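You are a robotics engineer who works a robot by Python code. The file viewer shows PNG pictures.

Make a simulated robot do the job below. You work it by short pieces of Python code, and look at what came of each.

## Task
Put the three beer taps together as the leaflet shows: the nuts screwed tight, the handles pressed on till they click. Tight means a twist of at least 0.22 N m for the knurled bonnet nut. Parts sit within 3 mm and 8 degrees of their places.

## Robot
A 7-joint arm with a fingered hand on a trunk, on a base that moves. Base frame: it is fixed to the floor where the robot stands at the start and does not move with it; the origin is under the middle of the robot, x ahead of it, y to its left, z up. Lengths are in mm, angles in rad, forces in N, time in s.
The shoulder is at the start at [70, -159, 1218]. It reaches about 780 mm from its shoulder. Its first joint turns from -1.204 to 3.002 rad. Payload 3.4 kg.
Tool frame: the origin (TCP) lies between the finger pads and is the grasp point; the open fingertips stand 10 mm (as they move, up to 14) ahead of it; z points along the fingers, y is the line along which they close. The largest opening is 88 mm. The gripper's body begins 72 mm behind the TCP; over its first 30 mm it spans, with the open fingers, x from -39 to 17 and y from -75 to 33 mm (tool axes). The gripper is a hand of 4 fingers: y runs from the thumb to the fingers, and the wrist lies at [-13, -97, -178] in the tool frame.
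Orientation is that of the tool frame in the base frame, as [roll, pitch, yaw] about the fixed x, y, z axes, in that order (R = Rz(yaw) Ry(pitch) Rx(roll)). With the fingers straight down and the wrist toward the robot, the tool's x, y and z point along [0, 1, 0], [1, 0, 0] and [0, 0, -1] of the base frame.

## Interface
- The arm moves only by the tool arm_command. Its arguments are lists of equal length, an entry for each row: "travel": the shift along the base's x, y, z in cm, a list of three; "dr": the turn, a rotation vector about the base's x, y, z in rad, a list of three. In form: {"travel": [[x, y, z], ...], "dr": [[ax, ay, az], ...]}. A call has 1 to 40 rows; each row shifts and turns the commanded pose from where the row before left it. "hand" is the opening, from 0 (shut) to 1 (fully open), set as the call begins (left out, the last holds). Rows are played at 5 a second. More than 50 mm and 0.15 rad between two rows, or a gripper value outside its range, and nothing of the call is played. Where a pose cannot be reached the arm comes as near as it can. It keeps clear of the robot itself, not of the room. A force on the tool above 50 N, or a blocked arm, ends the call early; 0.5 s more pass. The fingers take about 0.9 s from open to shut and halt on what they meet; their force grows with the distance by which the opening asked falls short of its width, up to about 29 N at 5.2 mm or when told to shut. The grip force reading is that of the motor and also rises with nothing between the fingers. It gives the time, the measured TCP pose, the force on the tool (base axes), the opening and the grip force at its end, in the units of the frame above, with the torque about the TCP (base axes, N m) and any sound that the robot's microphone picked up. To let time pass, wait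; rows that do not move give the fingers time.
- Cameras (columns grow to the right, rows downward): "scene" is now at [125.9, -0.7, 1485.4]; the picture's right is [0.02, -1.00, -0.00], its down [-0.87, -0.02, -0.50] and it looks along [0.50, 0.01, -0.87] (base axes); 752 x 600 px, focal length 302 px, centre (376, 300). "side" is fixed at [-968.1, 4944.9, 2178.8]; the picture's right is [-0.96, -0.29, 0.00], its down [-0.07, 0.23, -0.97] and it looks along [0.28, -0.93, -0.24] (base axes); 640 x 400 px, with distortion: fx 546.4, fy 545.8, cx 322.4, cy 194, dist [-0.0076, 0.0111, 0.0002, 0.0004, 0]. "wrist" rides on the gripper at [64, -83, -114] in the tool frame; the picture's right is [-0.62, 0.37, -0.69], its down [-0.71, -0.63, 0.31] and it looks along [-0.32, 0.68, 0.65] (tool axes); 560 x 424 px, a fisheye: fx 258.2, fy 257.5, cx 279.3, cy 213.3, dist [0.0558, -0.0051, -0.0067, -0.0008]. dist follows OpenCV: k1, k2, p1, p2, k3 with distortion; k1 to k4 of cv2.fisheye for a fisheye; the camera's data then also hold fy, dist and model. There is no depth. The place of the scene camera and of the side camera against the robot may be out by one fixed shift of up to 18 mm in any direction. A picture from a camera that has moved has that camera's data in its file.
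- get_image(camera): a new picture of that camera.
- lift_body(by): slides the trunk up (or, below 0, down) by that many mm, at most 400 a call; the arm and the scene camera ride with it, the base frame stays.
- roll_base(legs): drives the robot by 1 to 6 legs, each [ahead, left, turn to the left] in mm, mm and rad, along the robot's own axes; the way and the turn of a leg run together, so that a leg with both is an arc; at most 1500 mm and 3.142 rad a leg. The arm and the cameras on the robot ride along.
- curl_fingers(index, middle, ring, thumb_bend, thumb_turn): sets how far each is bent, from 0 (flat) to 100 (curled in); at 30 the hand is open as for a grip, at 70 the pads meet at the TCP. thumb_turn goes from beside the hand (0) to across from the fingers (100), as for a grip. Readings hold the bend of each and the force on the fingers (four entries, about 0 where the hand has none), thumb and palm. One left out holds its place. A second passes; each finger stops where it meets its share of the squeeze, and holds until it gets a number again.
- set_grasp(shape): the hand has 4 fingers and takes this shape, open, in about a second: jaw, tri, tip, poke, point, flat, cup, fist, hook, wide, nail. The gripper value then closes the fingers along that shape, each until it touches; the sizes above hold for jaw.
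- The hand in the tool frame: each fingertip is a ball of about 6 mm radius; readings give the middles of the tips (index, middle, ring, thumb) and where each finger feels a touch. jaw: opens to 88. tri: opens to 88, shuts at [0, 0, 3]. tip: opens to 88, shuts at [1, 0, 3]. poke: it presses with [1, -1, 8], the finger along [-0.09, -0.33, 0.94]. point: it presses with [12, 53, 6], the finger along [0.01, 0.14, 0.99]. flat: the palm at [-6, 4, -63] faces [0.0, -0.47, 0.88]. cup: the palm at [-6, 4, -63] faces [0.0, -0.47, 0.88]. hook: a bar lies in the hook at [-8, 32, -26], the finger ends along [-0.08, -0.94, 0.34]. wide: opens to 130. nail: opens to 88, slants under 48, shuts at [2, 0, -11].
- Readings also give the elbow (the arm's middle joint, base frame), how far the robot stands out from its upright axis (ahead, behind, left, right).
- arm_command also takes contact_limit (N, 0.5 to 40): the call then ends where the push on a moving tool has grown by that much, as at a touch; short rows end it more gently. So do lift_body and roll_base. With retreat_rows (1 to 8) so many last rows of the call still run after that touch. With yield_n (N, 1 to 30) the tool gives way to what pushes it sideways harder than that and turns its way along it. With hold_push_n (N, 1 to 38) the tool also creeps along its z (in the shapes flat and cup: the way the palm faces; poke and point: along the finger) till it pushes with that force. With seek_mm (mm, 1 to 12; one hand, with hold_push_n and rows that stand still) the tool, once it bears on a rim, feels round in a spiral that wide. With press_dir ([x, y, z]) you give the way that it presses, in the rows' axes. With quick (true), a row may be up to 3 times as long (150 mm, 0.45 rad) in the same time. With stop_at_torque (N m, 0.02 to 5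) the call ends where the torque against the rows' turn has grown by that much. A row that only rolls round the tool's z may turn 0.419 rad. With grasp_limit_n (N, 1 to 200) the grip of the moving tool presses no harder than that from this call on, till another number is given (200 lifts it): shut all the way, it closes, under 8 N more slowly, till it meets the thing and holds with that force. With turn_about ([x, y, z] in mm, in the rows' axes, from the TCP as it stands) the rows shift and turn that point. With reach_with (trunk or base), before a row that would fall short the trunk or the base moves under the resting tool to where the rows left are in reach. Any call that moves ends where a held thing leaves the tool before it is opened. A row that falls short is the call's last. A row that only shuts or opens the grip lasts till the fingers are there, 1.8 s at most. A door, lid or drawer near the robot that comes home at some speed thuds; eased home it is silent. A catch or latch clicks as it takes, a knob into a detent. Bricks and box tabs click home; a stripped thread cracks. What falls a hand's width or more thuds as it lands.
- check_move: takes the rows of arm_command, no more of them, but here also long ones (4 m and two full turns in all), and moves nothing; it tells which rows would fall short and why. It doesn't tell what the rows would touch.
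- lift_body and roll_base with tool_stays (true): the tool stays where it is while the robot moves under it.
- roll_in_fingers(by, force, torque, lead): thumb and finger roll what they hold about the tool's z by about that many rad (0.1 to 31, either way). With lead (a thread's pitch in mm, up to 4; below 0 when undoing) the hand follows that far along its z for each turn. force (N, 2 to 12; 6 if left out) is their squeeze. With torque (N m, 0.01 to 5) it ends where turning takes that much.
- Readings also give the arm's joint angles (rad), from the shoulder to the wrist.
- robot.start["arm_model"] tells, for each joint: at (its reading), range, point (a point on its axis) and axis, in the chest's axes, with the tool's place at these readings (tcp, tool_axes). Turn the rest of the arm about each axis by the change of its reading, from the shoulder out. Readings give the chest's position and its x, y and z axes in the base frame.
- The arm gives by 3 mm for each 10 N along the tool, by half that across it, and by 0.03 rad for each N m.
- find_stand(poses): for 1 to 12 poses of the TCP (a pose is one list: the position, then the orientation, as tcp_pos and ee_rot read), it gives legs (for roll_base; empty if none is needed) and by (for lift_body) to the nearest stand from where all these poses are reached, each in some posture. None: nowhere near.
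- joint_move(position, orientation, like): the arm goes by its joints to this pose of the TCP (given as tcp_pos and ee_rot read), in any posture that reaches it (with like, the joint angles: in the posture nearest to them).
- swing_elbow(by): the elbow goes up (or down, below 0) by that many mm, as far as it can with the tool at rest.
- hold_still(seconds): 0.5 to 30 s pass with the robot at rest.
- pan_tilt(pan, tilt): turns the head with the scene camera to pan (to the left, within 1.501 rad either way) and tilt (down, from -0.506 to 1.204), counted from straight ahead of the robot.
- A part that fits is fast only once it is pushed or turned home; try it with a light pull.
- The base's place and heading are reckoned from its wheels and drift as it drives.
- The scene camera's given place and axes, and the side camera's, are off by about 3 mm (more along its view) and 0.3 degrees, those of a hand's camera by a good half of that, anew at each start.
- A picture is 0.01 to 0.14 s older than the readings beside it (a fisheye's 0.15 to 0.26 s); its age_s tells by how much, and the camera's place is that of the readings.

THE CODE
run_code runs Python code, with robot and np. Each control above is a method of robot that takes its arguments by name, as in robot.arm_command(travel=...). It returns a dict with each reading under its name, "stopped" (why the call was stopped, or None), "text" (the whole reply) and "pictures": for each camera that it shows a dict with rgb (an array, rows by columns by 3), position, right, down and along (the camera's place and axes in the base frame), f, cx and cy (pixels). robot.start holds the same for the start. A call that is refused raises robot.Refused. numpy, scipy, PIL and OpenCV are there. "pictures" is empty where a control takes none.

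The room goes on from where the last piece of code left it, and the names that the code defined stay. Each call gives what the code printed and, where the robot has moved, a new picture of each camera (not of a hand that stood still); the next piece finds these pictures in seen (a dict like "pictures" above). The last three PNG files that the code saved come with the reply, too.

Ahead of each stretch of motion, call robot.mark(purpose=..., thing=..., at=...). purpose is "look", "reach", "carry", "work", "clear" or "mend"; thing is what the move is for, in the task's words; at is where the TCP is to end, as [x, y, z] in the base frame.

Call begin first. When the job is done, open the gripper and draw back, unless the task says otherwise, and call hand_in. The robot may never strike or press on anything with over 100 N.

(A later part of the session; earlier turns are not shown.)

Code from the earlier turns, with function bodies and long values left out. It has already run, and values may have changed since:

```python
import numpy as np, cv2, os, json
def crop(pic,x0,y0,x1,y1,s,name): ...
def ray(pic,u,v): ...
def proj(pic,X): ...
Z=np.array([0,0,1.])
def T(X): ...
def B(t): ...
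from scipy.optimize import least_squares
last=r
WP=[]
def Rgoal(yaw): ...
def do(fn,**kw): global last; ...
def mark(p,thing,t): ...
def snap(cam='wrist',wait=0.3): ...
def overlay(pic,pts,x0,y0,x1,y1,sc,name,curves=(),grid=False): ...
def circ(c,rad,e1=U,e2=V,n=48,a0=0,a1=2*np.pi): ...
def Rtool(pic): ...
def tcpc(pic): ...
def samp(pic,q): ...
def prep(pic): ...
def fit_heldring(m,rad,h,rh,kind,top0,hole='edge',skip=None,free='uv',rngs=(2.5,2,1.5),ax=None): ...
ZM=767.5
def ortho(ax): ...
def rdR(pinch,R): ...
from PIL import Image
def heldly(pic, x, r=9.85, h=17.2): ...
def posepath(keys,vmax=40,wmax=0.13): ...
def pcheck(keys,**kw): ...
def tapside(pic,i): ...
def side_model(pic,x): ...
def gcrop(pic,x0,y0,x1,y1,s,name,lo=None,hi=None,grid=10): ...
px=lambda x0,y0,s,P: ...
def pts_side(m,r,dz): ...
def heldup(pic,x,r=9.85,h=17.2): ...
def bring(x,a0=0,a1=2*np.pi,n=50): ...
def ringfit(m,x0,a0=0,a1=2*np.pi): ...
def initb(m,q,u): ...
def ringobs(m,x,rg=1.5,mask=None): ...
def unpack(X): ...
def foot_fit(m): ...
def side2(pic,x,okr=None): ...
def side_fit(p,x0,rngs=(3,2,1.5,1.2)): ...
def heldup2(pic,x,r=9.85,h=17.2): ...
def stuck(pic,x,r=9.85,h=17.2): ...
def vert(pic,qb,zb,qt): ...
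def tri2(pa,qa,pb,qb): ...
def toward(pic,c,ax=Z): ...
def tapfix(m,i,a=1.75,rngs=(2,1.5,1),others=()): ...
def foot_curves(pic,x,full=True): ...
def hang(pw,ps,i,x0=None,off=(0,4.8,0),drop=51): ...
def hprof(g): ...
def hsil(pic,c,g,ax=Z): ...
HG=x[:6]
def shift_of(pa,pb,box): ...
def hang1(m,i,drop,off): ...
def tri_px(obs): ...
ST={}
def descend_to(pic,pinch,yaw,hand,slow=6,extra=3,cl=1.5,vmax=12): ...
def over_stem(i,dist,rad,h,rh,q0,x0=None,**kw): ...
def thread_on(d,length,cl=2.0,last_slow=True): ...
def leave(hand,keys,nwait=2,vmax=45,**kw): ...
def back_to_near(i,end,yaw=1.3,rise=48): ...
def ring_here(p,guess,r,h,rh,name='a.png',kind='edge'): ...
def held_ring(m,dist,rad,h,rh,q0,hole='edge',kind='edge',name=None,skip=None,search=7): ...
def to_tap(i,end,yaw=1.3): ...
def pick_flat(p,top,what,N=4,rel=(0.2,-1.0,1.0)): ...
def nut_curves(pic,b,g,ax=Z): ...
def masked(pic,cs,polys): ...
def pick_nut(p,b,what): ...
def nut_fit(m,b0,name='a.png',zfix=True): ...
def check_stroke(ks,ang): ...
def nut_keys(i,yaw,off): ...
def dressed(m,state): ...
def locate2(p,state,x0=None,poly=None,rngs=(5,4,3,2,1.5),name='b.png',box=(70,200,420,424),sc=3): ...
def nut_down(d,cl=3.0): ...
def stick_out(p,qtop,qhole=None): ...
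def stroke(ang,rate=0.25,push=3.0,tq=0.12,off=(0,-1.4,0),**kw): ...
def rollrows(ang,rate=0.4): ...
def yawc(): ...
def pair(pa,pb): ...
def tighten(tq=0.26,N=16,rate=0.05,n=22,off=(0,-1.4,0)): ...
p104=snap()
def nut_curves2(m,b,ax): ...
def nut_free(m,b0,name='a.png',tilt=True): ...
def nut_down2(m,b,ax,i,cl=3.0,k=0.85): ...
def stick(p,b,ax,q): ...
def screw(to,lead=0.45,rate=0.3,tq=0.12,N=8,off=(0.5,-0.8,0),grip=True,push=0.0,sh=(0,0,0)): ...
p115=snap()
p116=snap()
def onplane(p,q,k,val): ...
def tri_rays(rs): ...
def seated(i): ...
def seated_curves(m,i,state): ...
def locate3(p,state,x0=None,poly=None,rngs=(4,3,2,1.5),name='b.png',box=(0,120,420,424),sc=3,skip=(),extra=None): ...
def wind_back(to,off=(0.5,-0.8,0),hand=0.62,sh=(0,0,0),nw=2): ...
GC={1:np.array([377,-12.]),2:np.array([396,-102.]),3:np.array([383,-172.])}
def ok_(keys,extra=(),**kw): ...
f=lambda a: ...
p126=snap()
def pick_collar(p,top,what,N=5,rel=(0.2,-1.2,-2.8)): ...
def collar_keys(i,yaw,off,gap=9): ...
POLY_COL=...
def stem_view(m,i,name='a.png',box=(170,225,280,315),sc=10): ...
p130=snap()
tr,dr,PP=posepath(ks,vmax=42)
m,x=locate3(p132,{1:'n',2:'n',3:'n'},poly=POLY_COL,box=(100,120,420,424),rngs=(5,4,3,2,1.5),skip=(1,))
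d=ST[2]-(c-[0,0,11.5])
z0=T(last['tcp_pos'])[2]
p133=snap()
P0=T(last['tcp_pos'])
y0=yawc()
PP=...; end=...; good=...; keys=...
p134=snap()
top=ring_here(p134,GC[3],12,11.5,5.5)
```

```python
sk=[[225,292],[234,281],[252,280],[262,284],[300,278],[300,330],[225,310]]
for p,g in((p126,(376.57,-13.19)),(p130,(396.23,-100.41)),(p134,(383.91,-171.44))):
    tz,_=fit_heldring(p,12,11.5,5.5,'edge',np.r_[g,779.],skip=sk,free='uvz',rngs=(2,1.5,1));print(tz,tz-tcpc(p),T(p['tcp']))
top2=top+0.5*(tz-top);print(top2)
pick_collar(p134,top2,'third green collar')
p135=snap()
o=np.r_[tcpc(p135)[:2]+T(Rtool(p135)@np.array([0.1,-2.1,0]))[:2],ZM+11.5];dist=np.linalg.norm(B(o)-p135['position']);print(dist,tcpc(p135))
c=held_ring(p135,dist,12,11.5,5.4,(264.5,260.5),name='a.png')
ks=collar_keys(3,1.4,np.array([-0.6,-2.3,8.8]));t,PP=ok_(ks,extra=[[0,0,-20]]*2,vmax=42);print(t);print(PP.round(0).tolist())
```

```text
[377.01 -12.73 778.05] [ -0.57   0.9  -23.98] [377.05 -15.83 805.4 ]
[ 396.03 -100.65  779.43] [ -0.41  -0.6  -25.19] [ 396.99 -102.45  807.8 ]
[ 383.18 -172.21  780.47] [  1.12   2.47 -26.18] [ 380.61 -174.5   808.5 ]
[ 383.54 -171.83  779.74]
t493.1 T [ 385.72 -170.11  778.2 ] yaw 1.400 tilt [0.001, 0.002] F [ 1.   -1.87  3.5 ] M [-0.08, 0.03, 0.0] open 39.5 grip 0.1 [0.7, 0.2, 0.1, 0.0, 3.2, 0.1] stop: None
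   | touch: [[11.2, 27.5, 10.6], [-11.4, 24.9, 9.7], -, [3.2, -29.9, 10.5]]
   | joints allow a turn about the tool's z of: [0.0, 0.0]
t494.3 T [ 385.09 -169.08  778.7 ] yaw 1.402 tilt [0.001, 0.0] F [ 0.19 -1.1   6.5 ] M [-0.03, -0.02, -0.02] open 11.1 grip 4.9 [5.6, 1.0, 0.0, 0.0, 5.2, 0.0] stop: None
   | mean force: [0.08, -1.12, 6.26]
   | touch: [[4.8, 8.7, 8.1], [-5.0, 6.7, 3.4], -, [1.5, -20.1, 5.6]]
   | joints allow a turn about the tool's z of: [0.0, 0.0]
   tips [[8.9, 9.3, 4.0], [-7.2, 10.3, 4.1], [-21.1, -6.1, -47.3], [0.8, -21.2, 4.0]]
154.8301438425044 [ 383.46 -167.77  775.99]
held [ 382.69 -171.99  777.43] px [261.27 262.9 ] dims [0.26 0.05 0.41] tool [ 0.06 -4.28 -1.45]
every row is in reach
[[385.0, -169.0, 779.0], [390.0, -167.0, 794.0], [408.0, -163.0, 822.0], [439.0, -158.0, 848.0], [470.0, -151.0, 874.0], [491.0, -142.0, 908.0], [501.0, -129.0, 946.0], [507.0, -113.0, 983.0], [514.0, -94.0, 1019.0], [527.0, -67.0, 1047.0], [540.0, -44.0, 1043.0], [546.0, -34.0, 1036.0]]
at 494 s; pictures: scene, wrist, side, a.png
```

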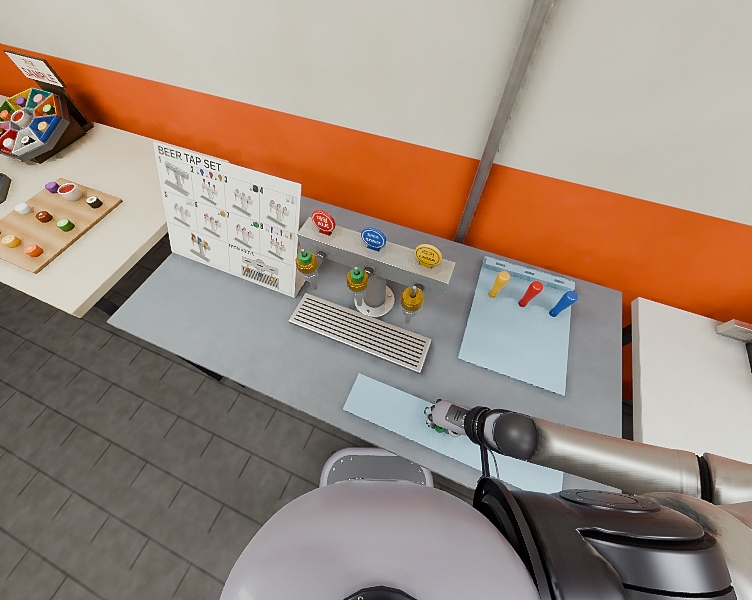

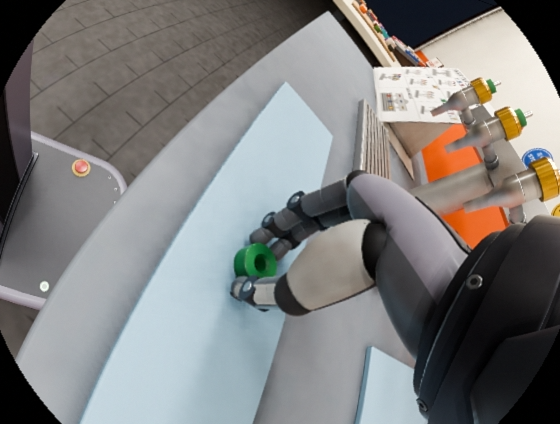

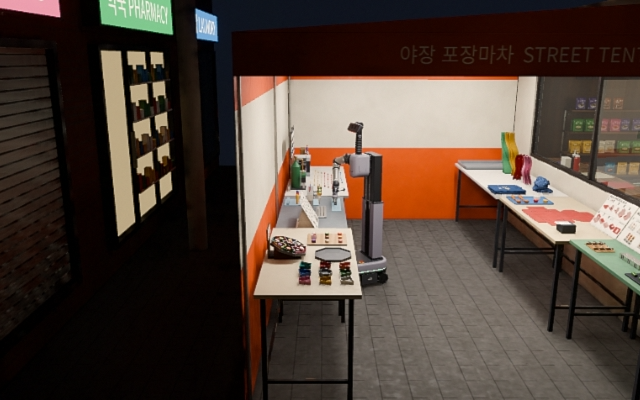

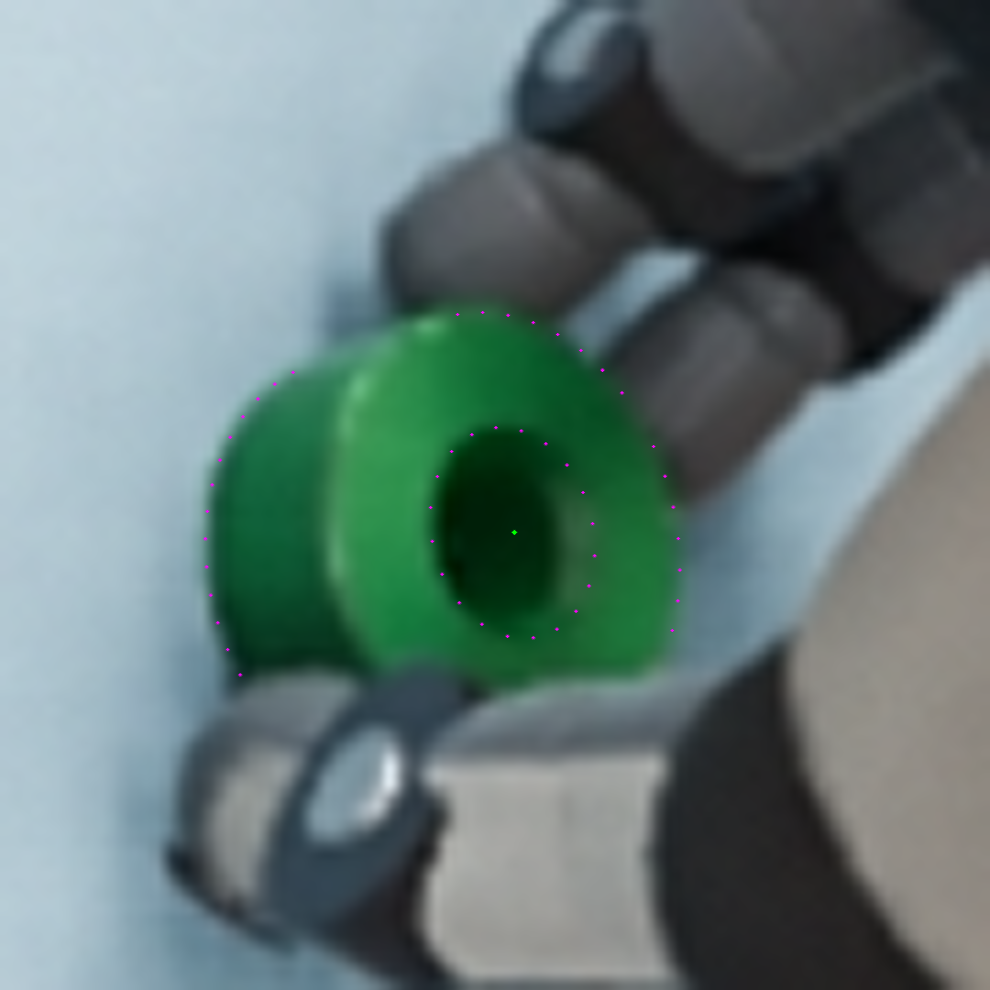

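```python
ks=collar_keys(3,1.4,np.array([-0.3,-3.0,8.5]))
mark('carry','third green collar to tap 3',ks[-1][0]+[0,0,-38])
ks[0]=(ks[0][0]+[-4,-2,-3],ks[0][1],0);ks=[(k[0]-[0,0,4],k[1],k[2]) for k in ks]
tr,dr,PP=posepath(ks,vmax=42);tr=[[0,0,0.15],[0,0,0.25]]+tr;dr=[[0,0,0]]*2+dr
t=robot.check_move(travel=tr,dr=dr)['text'];assert t.startswith('every'),t
do('arm_command',travel=tr,dr=dr);print(last['fingertips'])
p136=snap()
m,x=locate3(p136,{1:'n',2:'n',3:'n'},poly=POLY_COL,box=(100,80,420,424),rngs=(5,4,3,2,1.5),skip=(1,2))
c=held_ring(m,154.5,12,11.5,5.4,(263,262),name='c.png');d=ST[3]-(c-[0,0,11.5]);print('bottom to stem top',d)
stem_view(m,3)
```

```text
Traceback (most recent call last):
  File "code221", line 3, in <module>
    ks[0]=(ks[0][0]+[-4,-2,-3],ks[0][1],0);ks=[(k[0]-[0,0,4],k[1],k[2]) for k in ks]
                                                ~~~~^~~~~~~~
TypeError: unsupported operand type(s) for -: 'tuple' and 'list'
at 494 s; pictures: none, as the robot has not moved
```

```python
ks=collar_keys(3,1.4,np.array([-0.3,-3.0,8.5]))
ks[0]=(ks[0][0]+[-4,-2,-3],ks[0][1],0);ks=[(np.array(k[0],float)-[0,0,3],k[1],k[2]) for k in ks]
tr,dr,PP=posepath(ks,vmax=42);tr=[[0,0,0.15],[0,0,0.25]]+tr;dr=[[0,0,0]]*2+dr
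t=robot.check_move(travel=tr,dr=dr)['text'];assert t.startswith('every'),t
mark('carry','third green collar to tap 3',ks[-1][0]+[0,0,-35])
do('arm_command',travel=tr,dr=dr);print(last['fingertips'])
p136=snap()
m,x=locate3(p136,{1:'n',2:'n',3:'n'},poly=POLY_COL,box=(100,80,420,424),rngs=(5,4,3,2,1.5),skip=(1,2))
c=held_ring(m,154.5,12,11.5,5.4,(263,262),name='c.png');d=ST[3]-(c-[0,0,11.5]);print('bottom to stem top',d)
stem_view(m,3)
```

```text
t498.1 T [ 546.48  -33.85 1034.6 ] yaw 1.400 tilt [0.001, 0.002] F [ 0.14  0.79 -0.8 ] M [-0.02, 0.02, 0.02] open 15.6 grip 5.3 [3.5, 3.4, 0.0, 0.0, 6.1, 0.0] stop: None
   | touch: [[5.5, 7.4, 3.0], [-6.1, 7.8, 2.7], -, [-0.6, -15.4, 2.9]]
   | joints allow a turn about the tool's z of: [2.618, -3.142]
[[8.9, 10.1, 3.6], [-7.4, 10.3, 3.2], [-21.3, -3.5, -54.1], [1.0, -20.2, 3.2]]
fit [ 2.28  0.76 -0.29  0.   -0.    0.01] med px 0.18
corr [ 2.28  0.76 -0.29] [ 2.54 -1.32  6.27] pinch [ 546.88  -31.64 1031.34]
held [ 546.39  -35.31 1033.76] px [262.91 262.05] dims [0.32 0.12 0.26] tool [-0.11 -3.69 -2.44]
bottom to stem top [-1.15  2.79 -6.84]
at 498 s; pictures: scene, wrist, side, b.png, c.png, a.png
```

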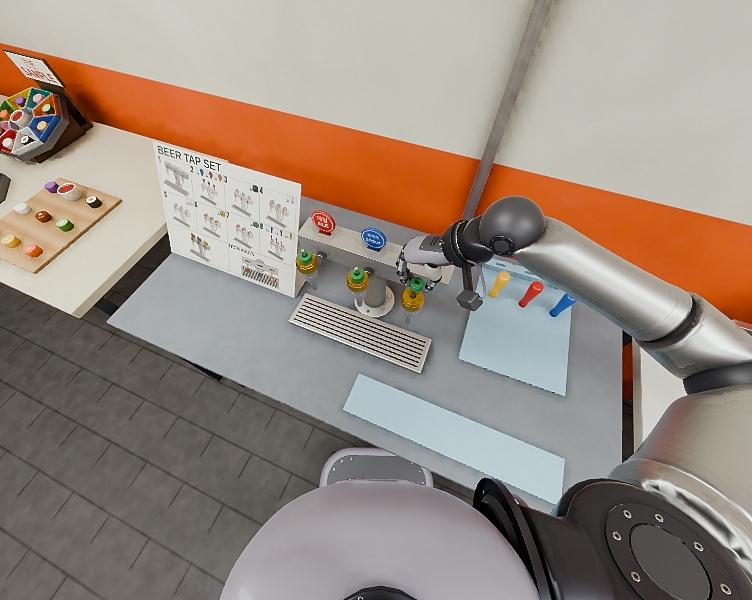

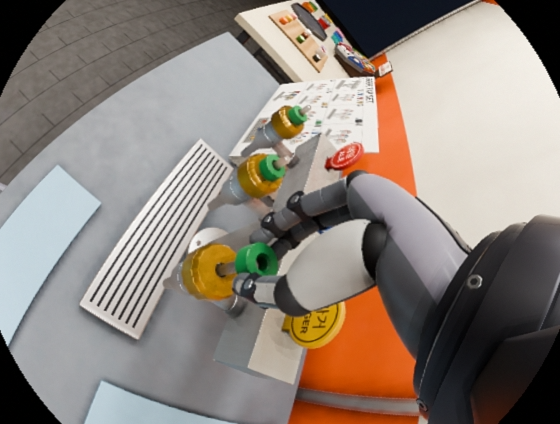

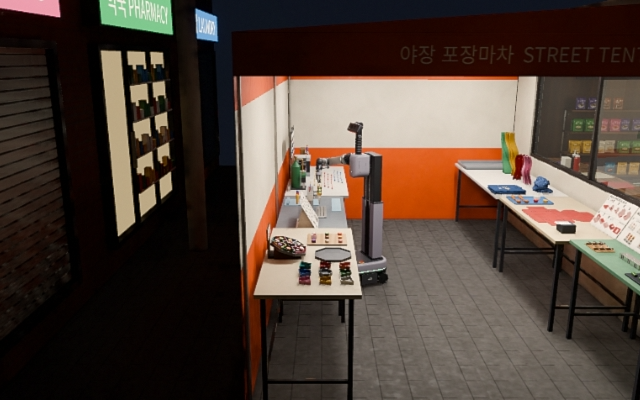

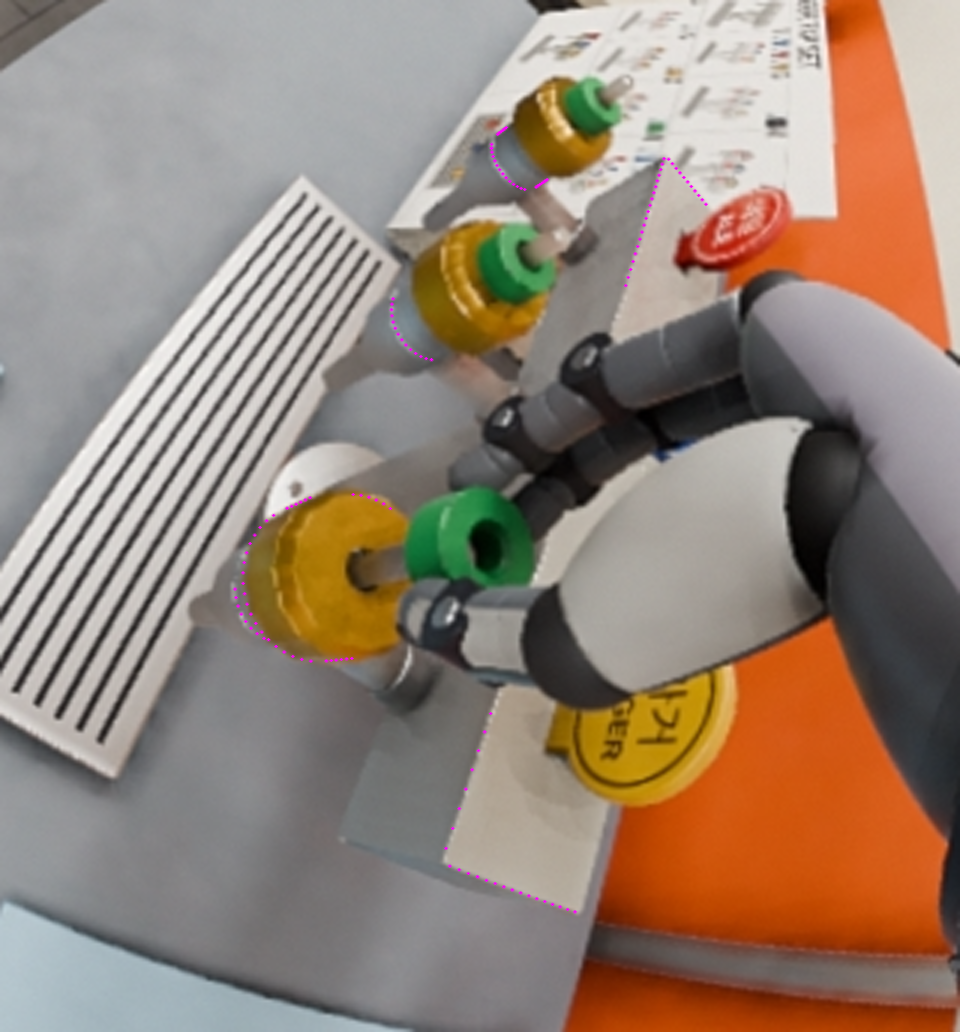

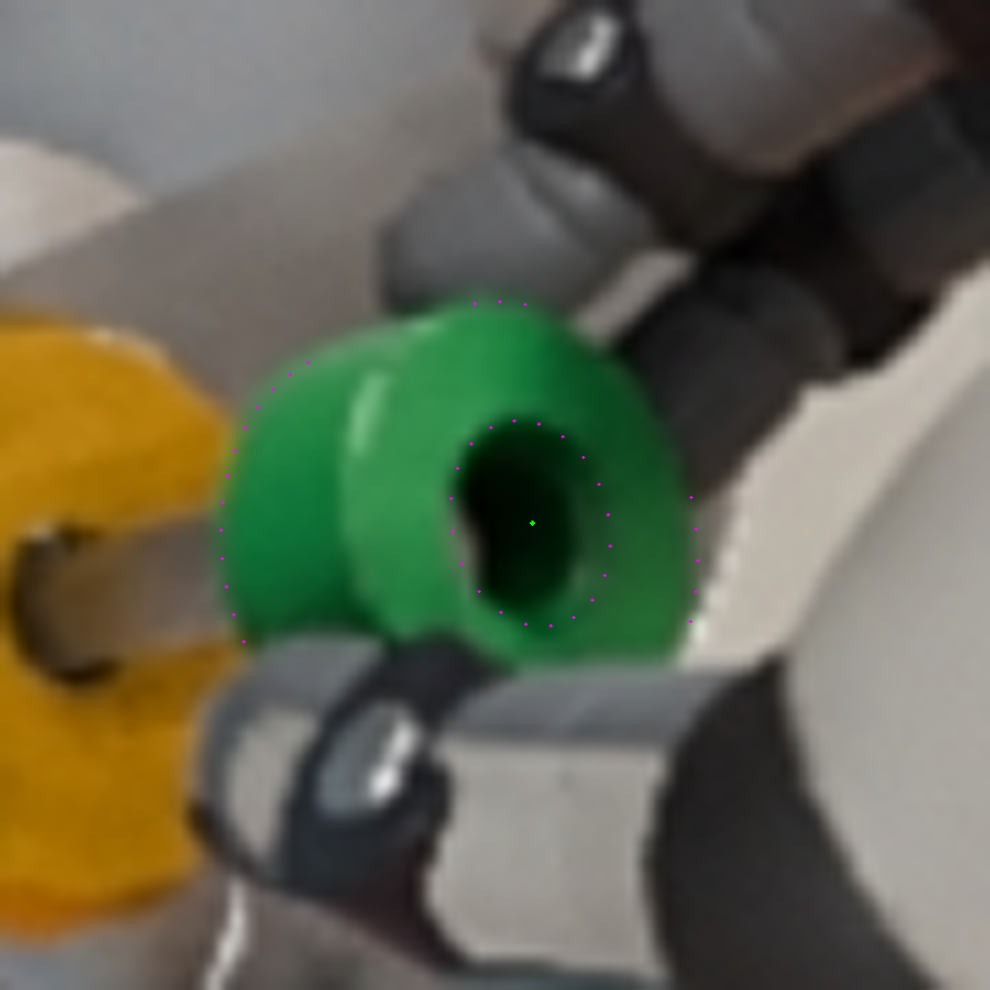

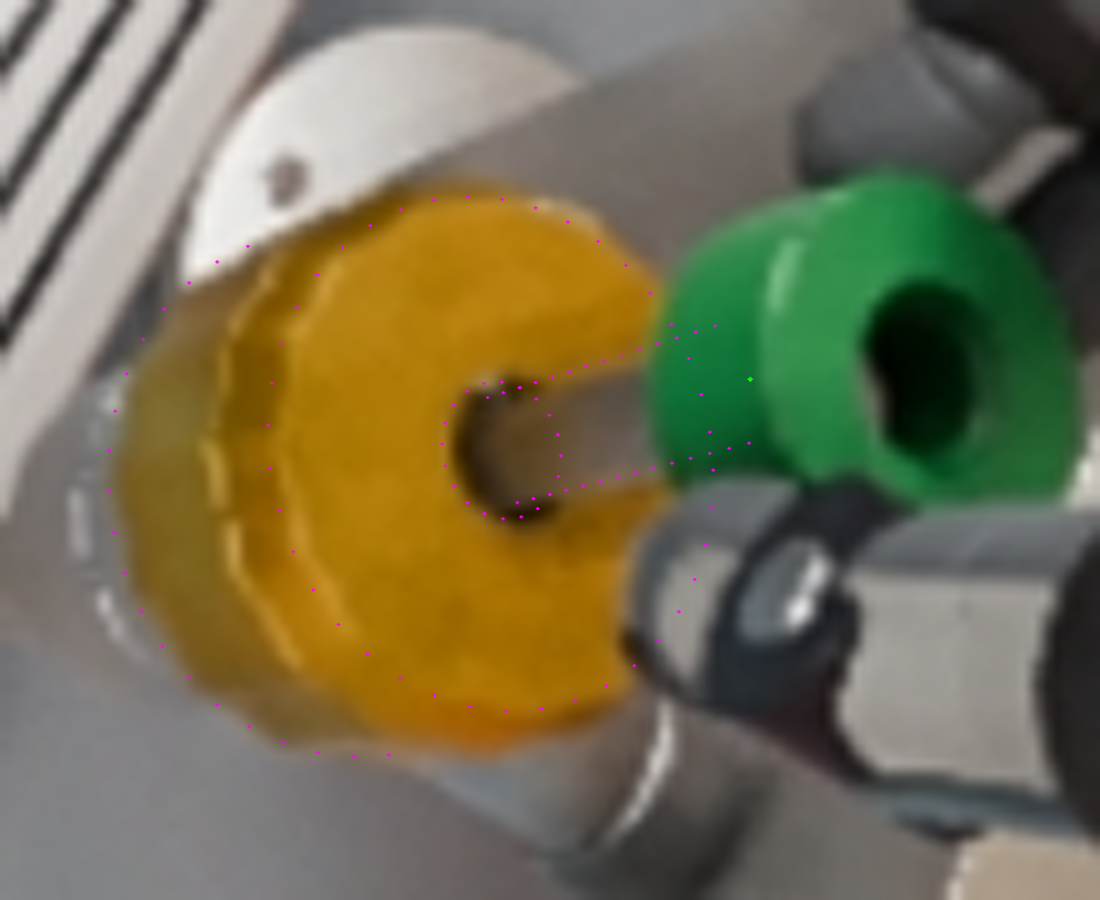

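```python
c=held_ring(m,151.6,12,11.5,5.4,(263,262),name=None);d=ST[3]+[0.3,-0.45,0]-(c-[0,0,11.5]);print('bottom to stem top',d)
z0=T(last['tcp_pos'])[2]
r=thread_on(d,31.0);print('went down',z0-T(last['tcp_pos'])[2],'of',-d[2]+29.5)
p137=snap();crop(p137,190,200,320,320,8,'a.png')
```

```text
held [ 545.02  -36.63 1035.94] px [263.02 262.09] dims [0.09 0.06 0.19] tool [ 1.03 -5.21 -4.63]
bottom to stem top [ 0.52  3.66 -9.02]
t501.2 T [545.77 -30.71 999.9 ] yaw 1.400 tilt [0.001, 0.002] F [ 0.51 -0.05 -0.9 ] M [-0.04, -0.02, 0.0] open 14.8 grip 5.1 [3.5, 3.5, 0.1, 0.0, 6.5, 0.0] stop: stopped in row 13: the force on the tool changed by as much as was asked; the commanded pose now lies on the row's line, as far along as the tool got
   | touch: [[4.9, 6.2, 4.2], [-6.3, 8.0, 2.9], -, [-0.3, -15.9, 3.2]]
   | joints allow a turn about the tool's z of: [2.618, -3.142]
   | stopped in row 13: the force on the tool changed by as much as was asked; the commanded pose now lies on the row's line, as far along as the tool got
went down 34.69999999999993 of 38.52410129629823
at 501 s; pictures: scene, wrist, side, a.png
```

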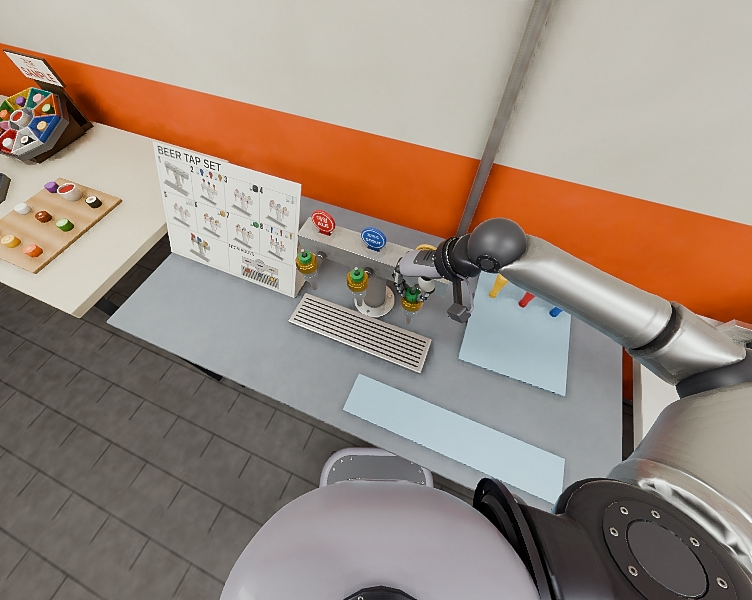

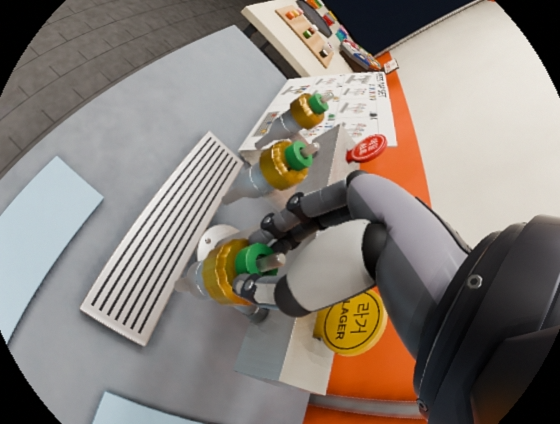

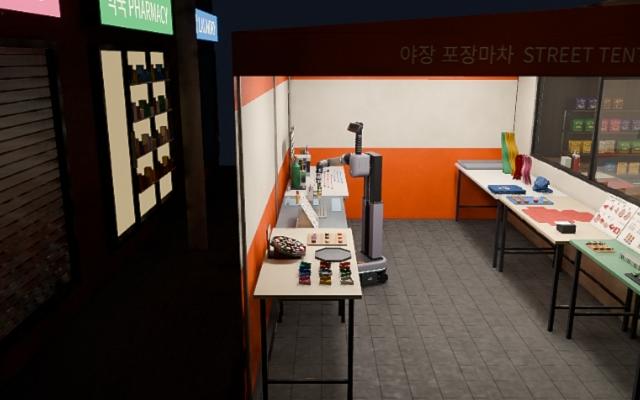

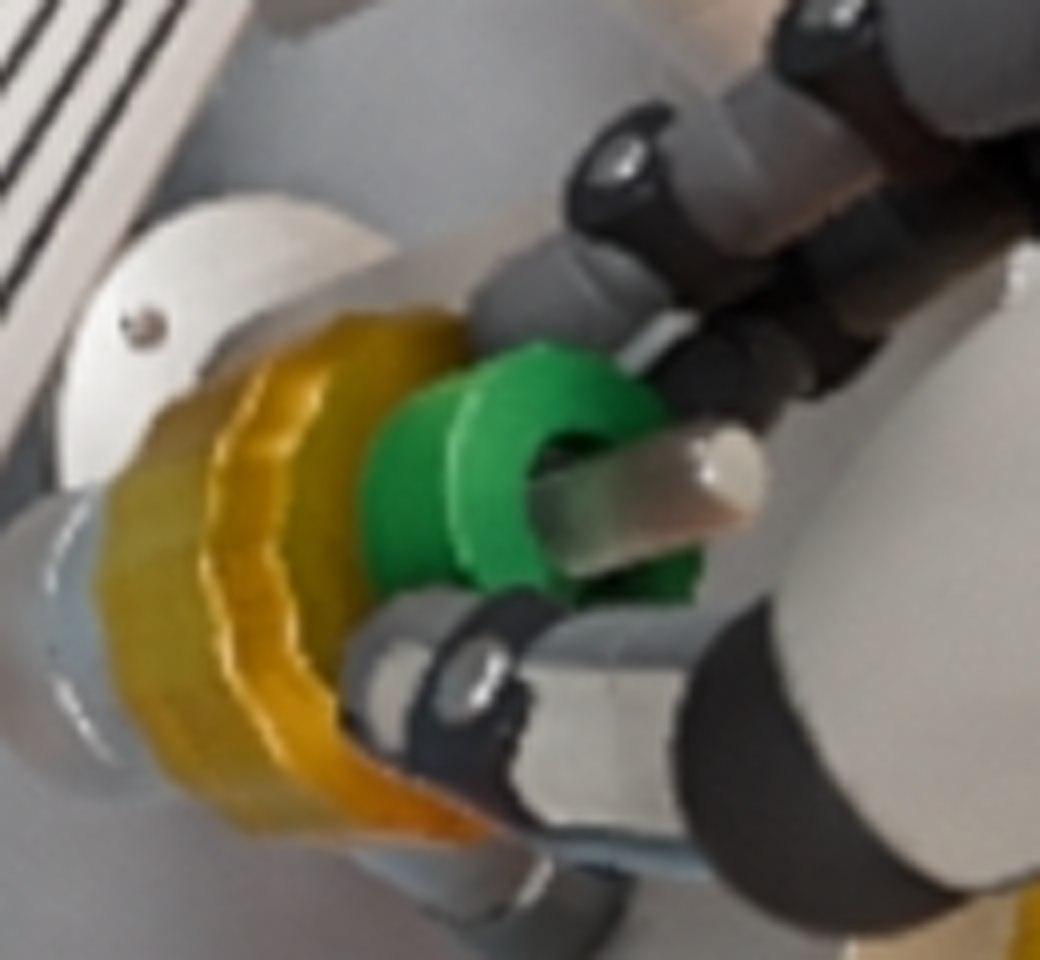

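```python
print(HG)
s=snap('scene',0)
HP={'y':np.array([761,-216.5,ZM]),'r':np.array([760.4,-295,ZM]),'b':np.array([760.5,-375,ZM])}
crop(p115,280,290,410,360,9,'a.png');crop(p116,355,130,440,195,12,'b.png')
sc0=[p for p in WP if p['rgb'].shape[1]==752]
crop(seen['scene'],480,260,590,330,10,'c.png')
```

```text
[ 9.68 31.79 14.19 74.9  96.37  6.44]
at 501 s; pictures: a.png, b.png, c.png
```

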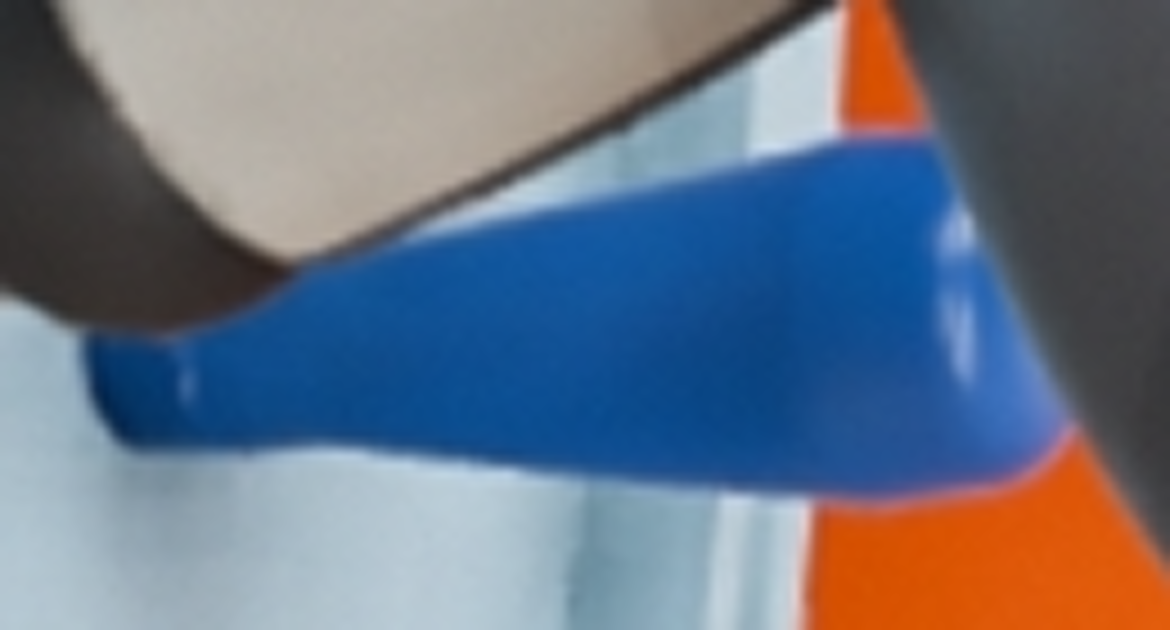

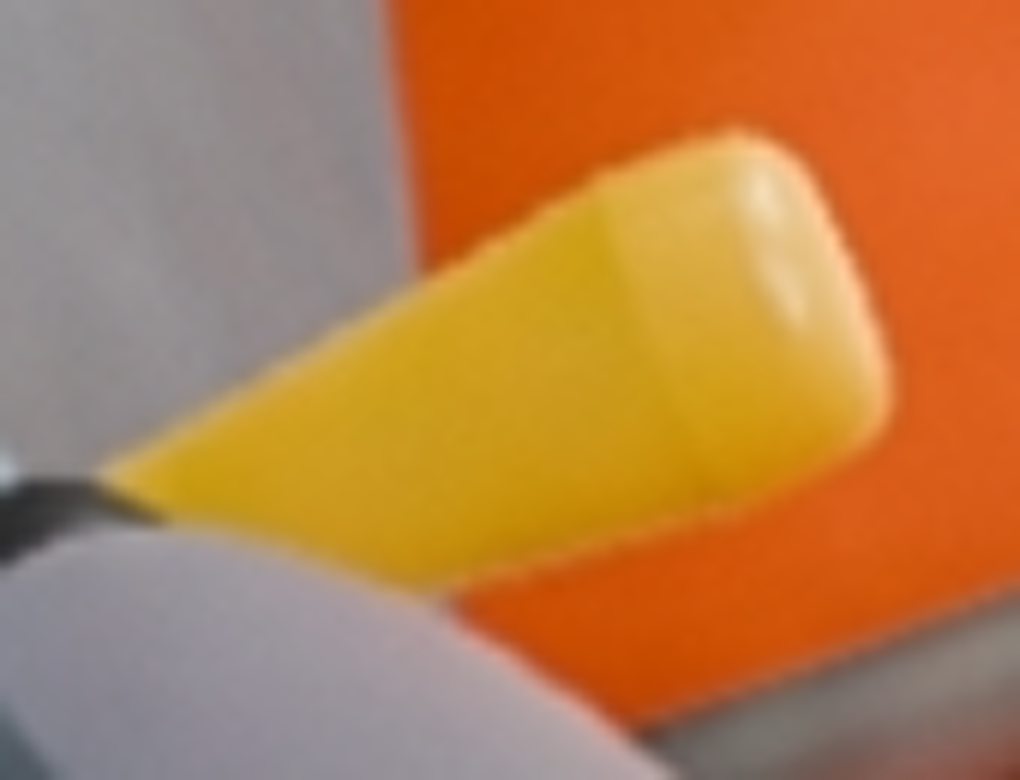

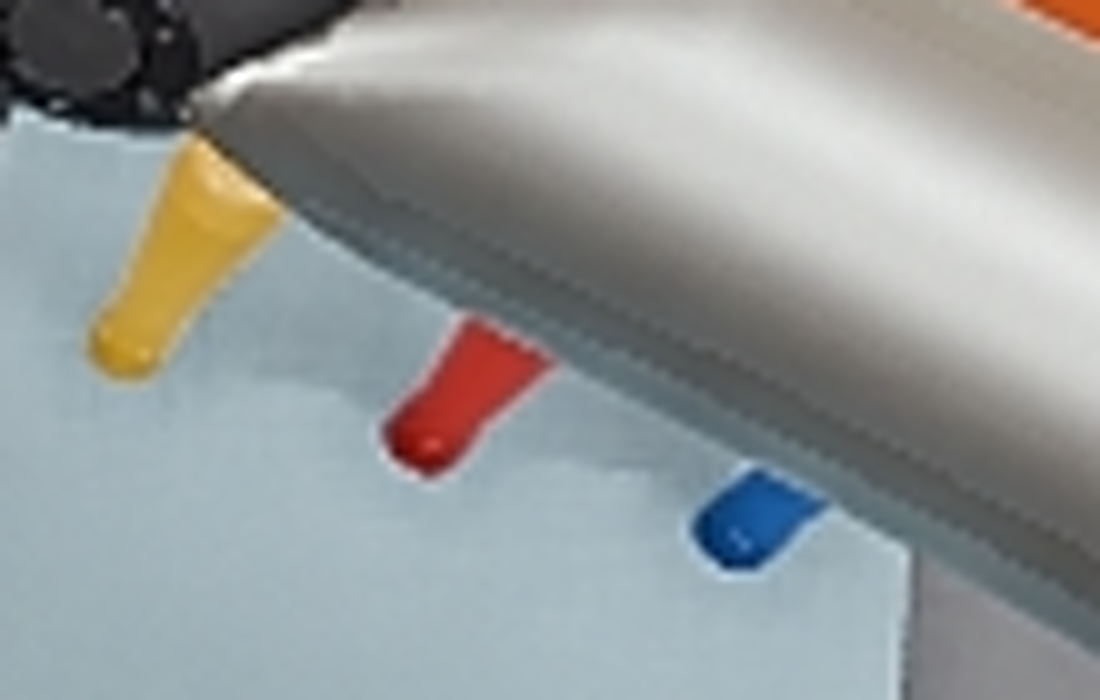

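```python
P0=T(last['tcp_pos']);y0=yawc();yw=1.35
end=rdR(HP['r']+[0,1,96.4+20],Rgoal(yw))
keys=[(P0+[0,0,22],y0,0),(P0+[4,-14,44],y0,0),((600,-130,1040),y0,0),((700,-240,975),yw,0),(end+[-10,9,30],yw,0),(end,yw,0)]
t,PP=ok_(keys,extra=[[0,0,-36]],vmax=45);print(t);assert t.startswith('every')
mark('reach','red handle',end)
leave(0.52,keys)
p138=snap()
overlay(p138,[],150,170,330,330,6,'a.png',hsil(p138,HP['r'],HG))
```

```text
every row is in reach
[[546.0, -31.0, 1000.0], [546.0, -30.0, 1017.0], [551.0, -47.0, 1046.0], [569.0, -84.0, 1055.0], [592.0, -119.0, 1045.0], [616.0, -151.0, 1030.0], [642.0, -182.0, 1015.0], [669.0, -210.0, 997.0], [697.0, -237.0, 977.0], [723.0, -262.0, 955.0], [746.0, -283.0, 925.0], [756.0, -292.0, 900.0], [760.0, -296.0, 886.0]]
t505.6 T [ 761.78 -295.54  886.1 ] yaw 1.346 tilt [-0.005, -0.0] F [ 0.07 -0.44 -0.1 ] M [0.01, -0.01, -0.02] open 45.9 grip 0.1 [0.0, 0.0, 0.0, 0.0, 0.0, 0.0] stop: None
   | joints allow a turn about the tool's z of: [3.316, -0.349]
at 506 s; pictures: scene, wrist, side, a.png
```

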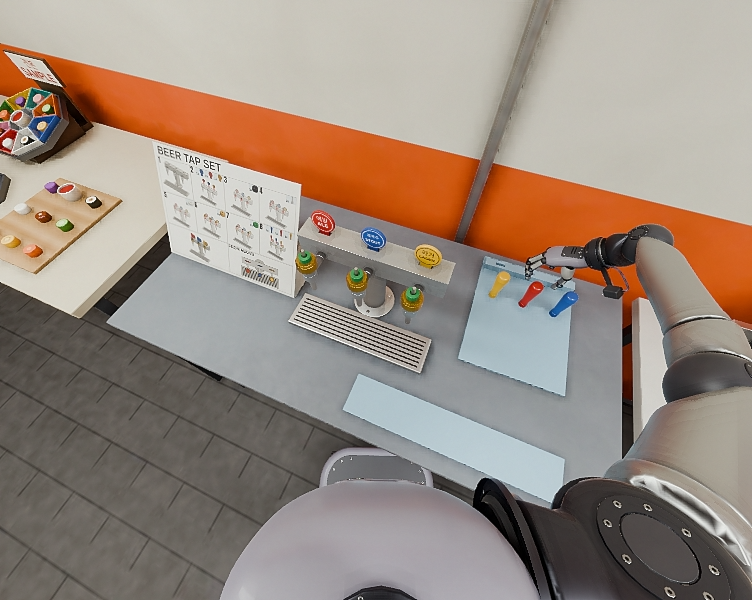

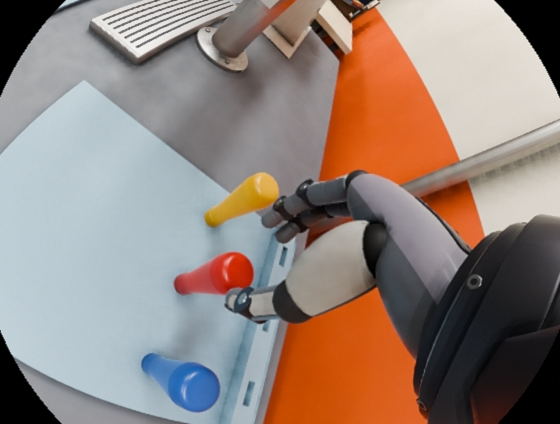

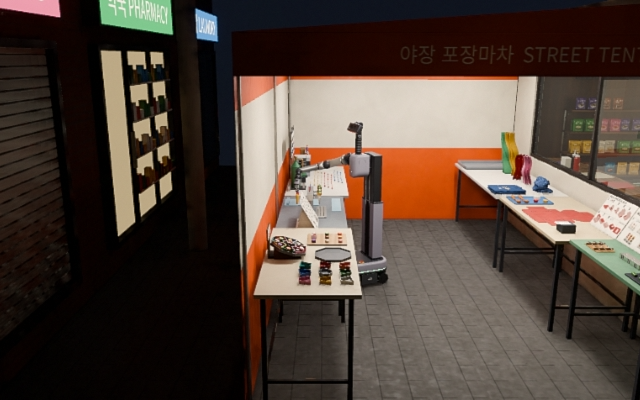

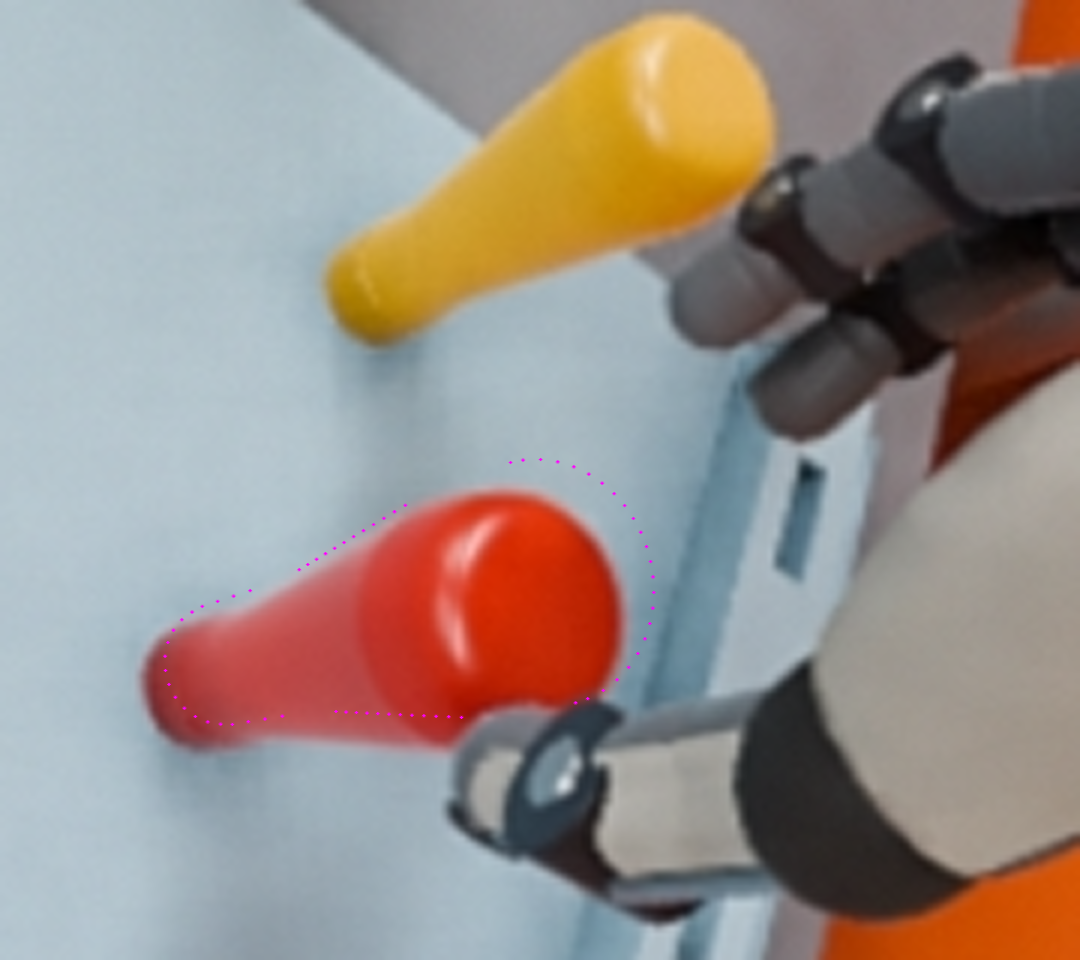

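```python
def hscore(im,col):
    r,g,b=[im[...,k].astype(np.float32) for k in range(3)]
    if col=='r':return r-np.maximum(g,b)*1.0-np.abs(g-b)*0.6
    if col=='b':return b-(r+g)/2-12
    return (r+g)/2-b-np.clip(r-g-50,0,None)*2
def hpoints(p,col,seed,thr=35,poly=None):
    im=p['rgb'];sc=hscore(im,col);S=4;big=cv2.resize(sc,None,fx=S,fy=S,interpolation=cv2.INTER_CUBIC);mk=(big>thr).astype(np.uint8)
    n,lab=cv2.connectedComponents(mk);l=lab[int(seed[1]*S),int(seed[0]*S)];assert l>0
    cn=max(cv2.findContours((lab==l).astype(np.uint8),cv2.RETR_EXTERNAL,cv2.CHAIN_APPROX_NONE)[0],key=len)[:,0].astype(float)
    from scipy.ndimage import gaussian_filter1d
    cn=gaussian_filter1d(cn,4,axis=0,mode='wrap');t=np.roll(cn,-3,0)-np.roll(cn,3,0);t/=np.linalg.norm(t,axis=1)[:,None]+1e-9
    q=((cn+.5)/S-.5)[::5];nm=np.stack([t[:,1],-t[:,0]],1)[::5]
    if np.mean(np.sum(nm*(q-q.mean(0)),1))<0:nm=-nm
    prep(p);ss=np.arange(-2.5,2.51,.1);pr=samp(p,q[:,None]+ss[None,:,None]*nm[:,None]);g=np.linalg.norm(pr[:,10:]-pr[:,:-10],axis=2);sm=ss[5:-5]
    w=np.clip(g-0.6*g.max(1)[:,None],0,None);q=q+((w*sm).sum(1)/w.sum(1))[:,None]*nm
    ok=(q[:,0]>3)&(q[:,1]>3)&(q[:,0]<556)&(q[:,1]<420)
    if poly is not None:ok&=np.array([cv2.pointPolygonTest(poly,(float(a),float(b)),True)<-1.5 for a,b in q])
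    return q[ok]
def prof(g):
    r0,z1,rn,zn,rw,zw,rt,H,f=g
    a=np.linspace(0,np.pi/2,7);zs=np.r_[0,z1,zn,zw,H-f+f*np.sin(a)];rs=np.r_[r0,r0,rn,rw,rt-f+f*np.cos(a)]
    z=np.r_[np.linspace(0,z1,5),np.linspace(z1,zn,6)[1:],np.linspace(zn,zw,30)[1:],np.linspace(zw,H-f,8)[1:],zs[5:]];return z,np.interp(z,zs,rs)
def hres(p,D,b,g,ax=Z):
    z,r=prof(g);o=p['position']-B(b);t=(z[None]-o@ax)/(D@ax)[:,None];X=o[None,None]+t[...,None]*D[:,None]-z[None,:,None]*ax
    n=np.linalg.norm(X,axis=2);e=X/n[...,None];k=np.sqrt(1-np.sum(e*D[:,None],2)**2/(np.sum(e*D[:,None],2)**2+((D@ax)**2)[:,None]))
    return ((n-r[None])*k/t*258).min(1)
def rays(p,q):
    D=np.array([ray(p,*a)[1] for a in q]);return D/np.linalg.norm(D,axis=1)[:,None]
HANDP=np.array([[222,300],[226,289],[238,285],[254,284],[274,279],[280,262],[262,225],[262,212],[275,196],[300,178],[356,166],[420,194],[478,240],[560,205],[560,424],[408,424],[410,350],[376,292],[300,326],[258,326],[226,312]],np.int32)
obs=[(p138,'r',hpoints(p138,'r',(215,275),poly=HANDP),HP['r']),(p138,'y',hpoints(p138,'y',(240,200),poly=HANDP),HP['y']),(p138,'b',hpoints(p138,'b',(180,378),poly=HANDP),HP['b']),
     (p115,'b',hpoints(p115,'b',(350,330),poly=HANDP),HP['b']),(p116,'y',hpoints(p116,'y',(400,162),poly=HANDP),HP['y']),(p104,'b',hpoints(p104,'b',(300,412),poly=HANDP),HP['b'])]
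DD=[rays(p,q) for p,_,q,_ in obs]
g0=np.array([10.3,14,9.3,26,14.2,77,13,96.4,4.])
def f_(x):
    return np.concatenate([hres(o[0],D,o[3]+np.r_[x[9+2*i:11+2*i],0],x[:9]) for i,(o,D) in enumerate(zip(obs,DD))]+[(x[:9]-g0)/5]+[(x[9+2*3:11+2*3]-x[9+4:11+4])/1.5,(x[9+8:11+8]-x[9+2:11+2])/1.5,(x[9+10:11+10]-x[9+4:11+4])/1.5])
sol=least_squares(f_,np.r_[g0,[-1,-4]*6],loss='cauchy',f_scale=0.5);print(sol.x[:9],sol.x[9:].reshape(-1,2),np.median(np.abs(sol.fun)))
G2=sol.x[:9]
def hdraw(p,b,g,ax,q,box,sc,name):
    z,r=prof(g);e1,e2=ortho(ax);mk=np.zeros(((box[3]-box[1])*sc,(box[2]-box[0])*sc),np.uint8);prev=None
    for zz,rr in zip(z,r):
        c=((proj(p,circ(B(b)+zz*ax,rr,e1,e2,48))-box[:2]+.5)*sc-.5).astype(np.float32)
        cv2.fillConvexPoly(mk,cv2.convexHull(c if prev is None else np.r_[c,prev]).round().astype(np.int32),1);prev=c
    im=cv2.resize(p['rgb'][box[1]:box[3],box[0]:box[2]],None,fx=sc,fy=sc,interpolation=cv2.INTER_CUBIC).copy()
    cv2.drawContours(im,cv2.findContours(mk,cv2.RETR_EXTERNAL,cv2.CHAIN_APPROX_NONE)[0],-1,(255,255,255),1)
    for a in q:cv2.circle(im,tuple(((a-box[:2]+.5)*sc-.5).round().astype(int).tolist()),1,(0,255,0),-1)
    Image.fromarray(im).save(name)
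hdraw(p138,HP['r']+np.r_[sol.x[9:11],0],G2,Z,obs[0][2],np.array([160,235,270,315]),10,'a.png')
hdraw(p115,HP['b']+np.r_[sol.x[15:17],0],G2,Z,obs[3][2],np.array([280,290,410,360]),8,'b.png')
```

```text
[ 9.9   8.69  9.   24.25 14.89 79.04 14.38 95.61  9.24] [[-1.2  -4.67]
 [-2.04 -4.1 ]
 [-1.04 -3.35]
 [-1.55 -3.47]
 [-5.46 -7.71]
 [-1.1  -2.9 ]] 0.14806870506276015
at 506 s; pictures: a.png, b.png
```

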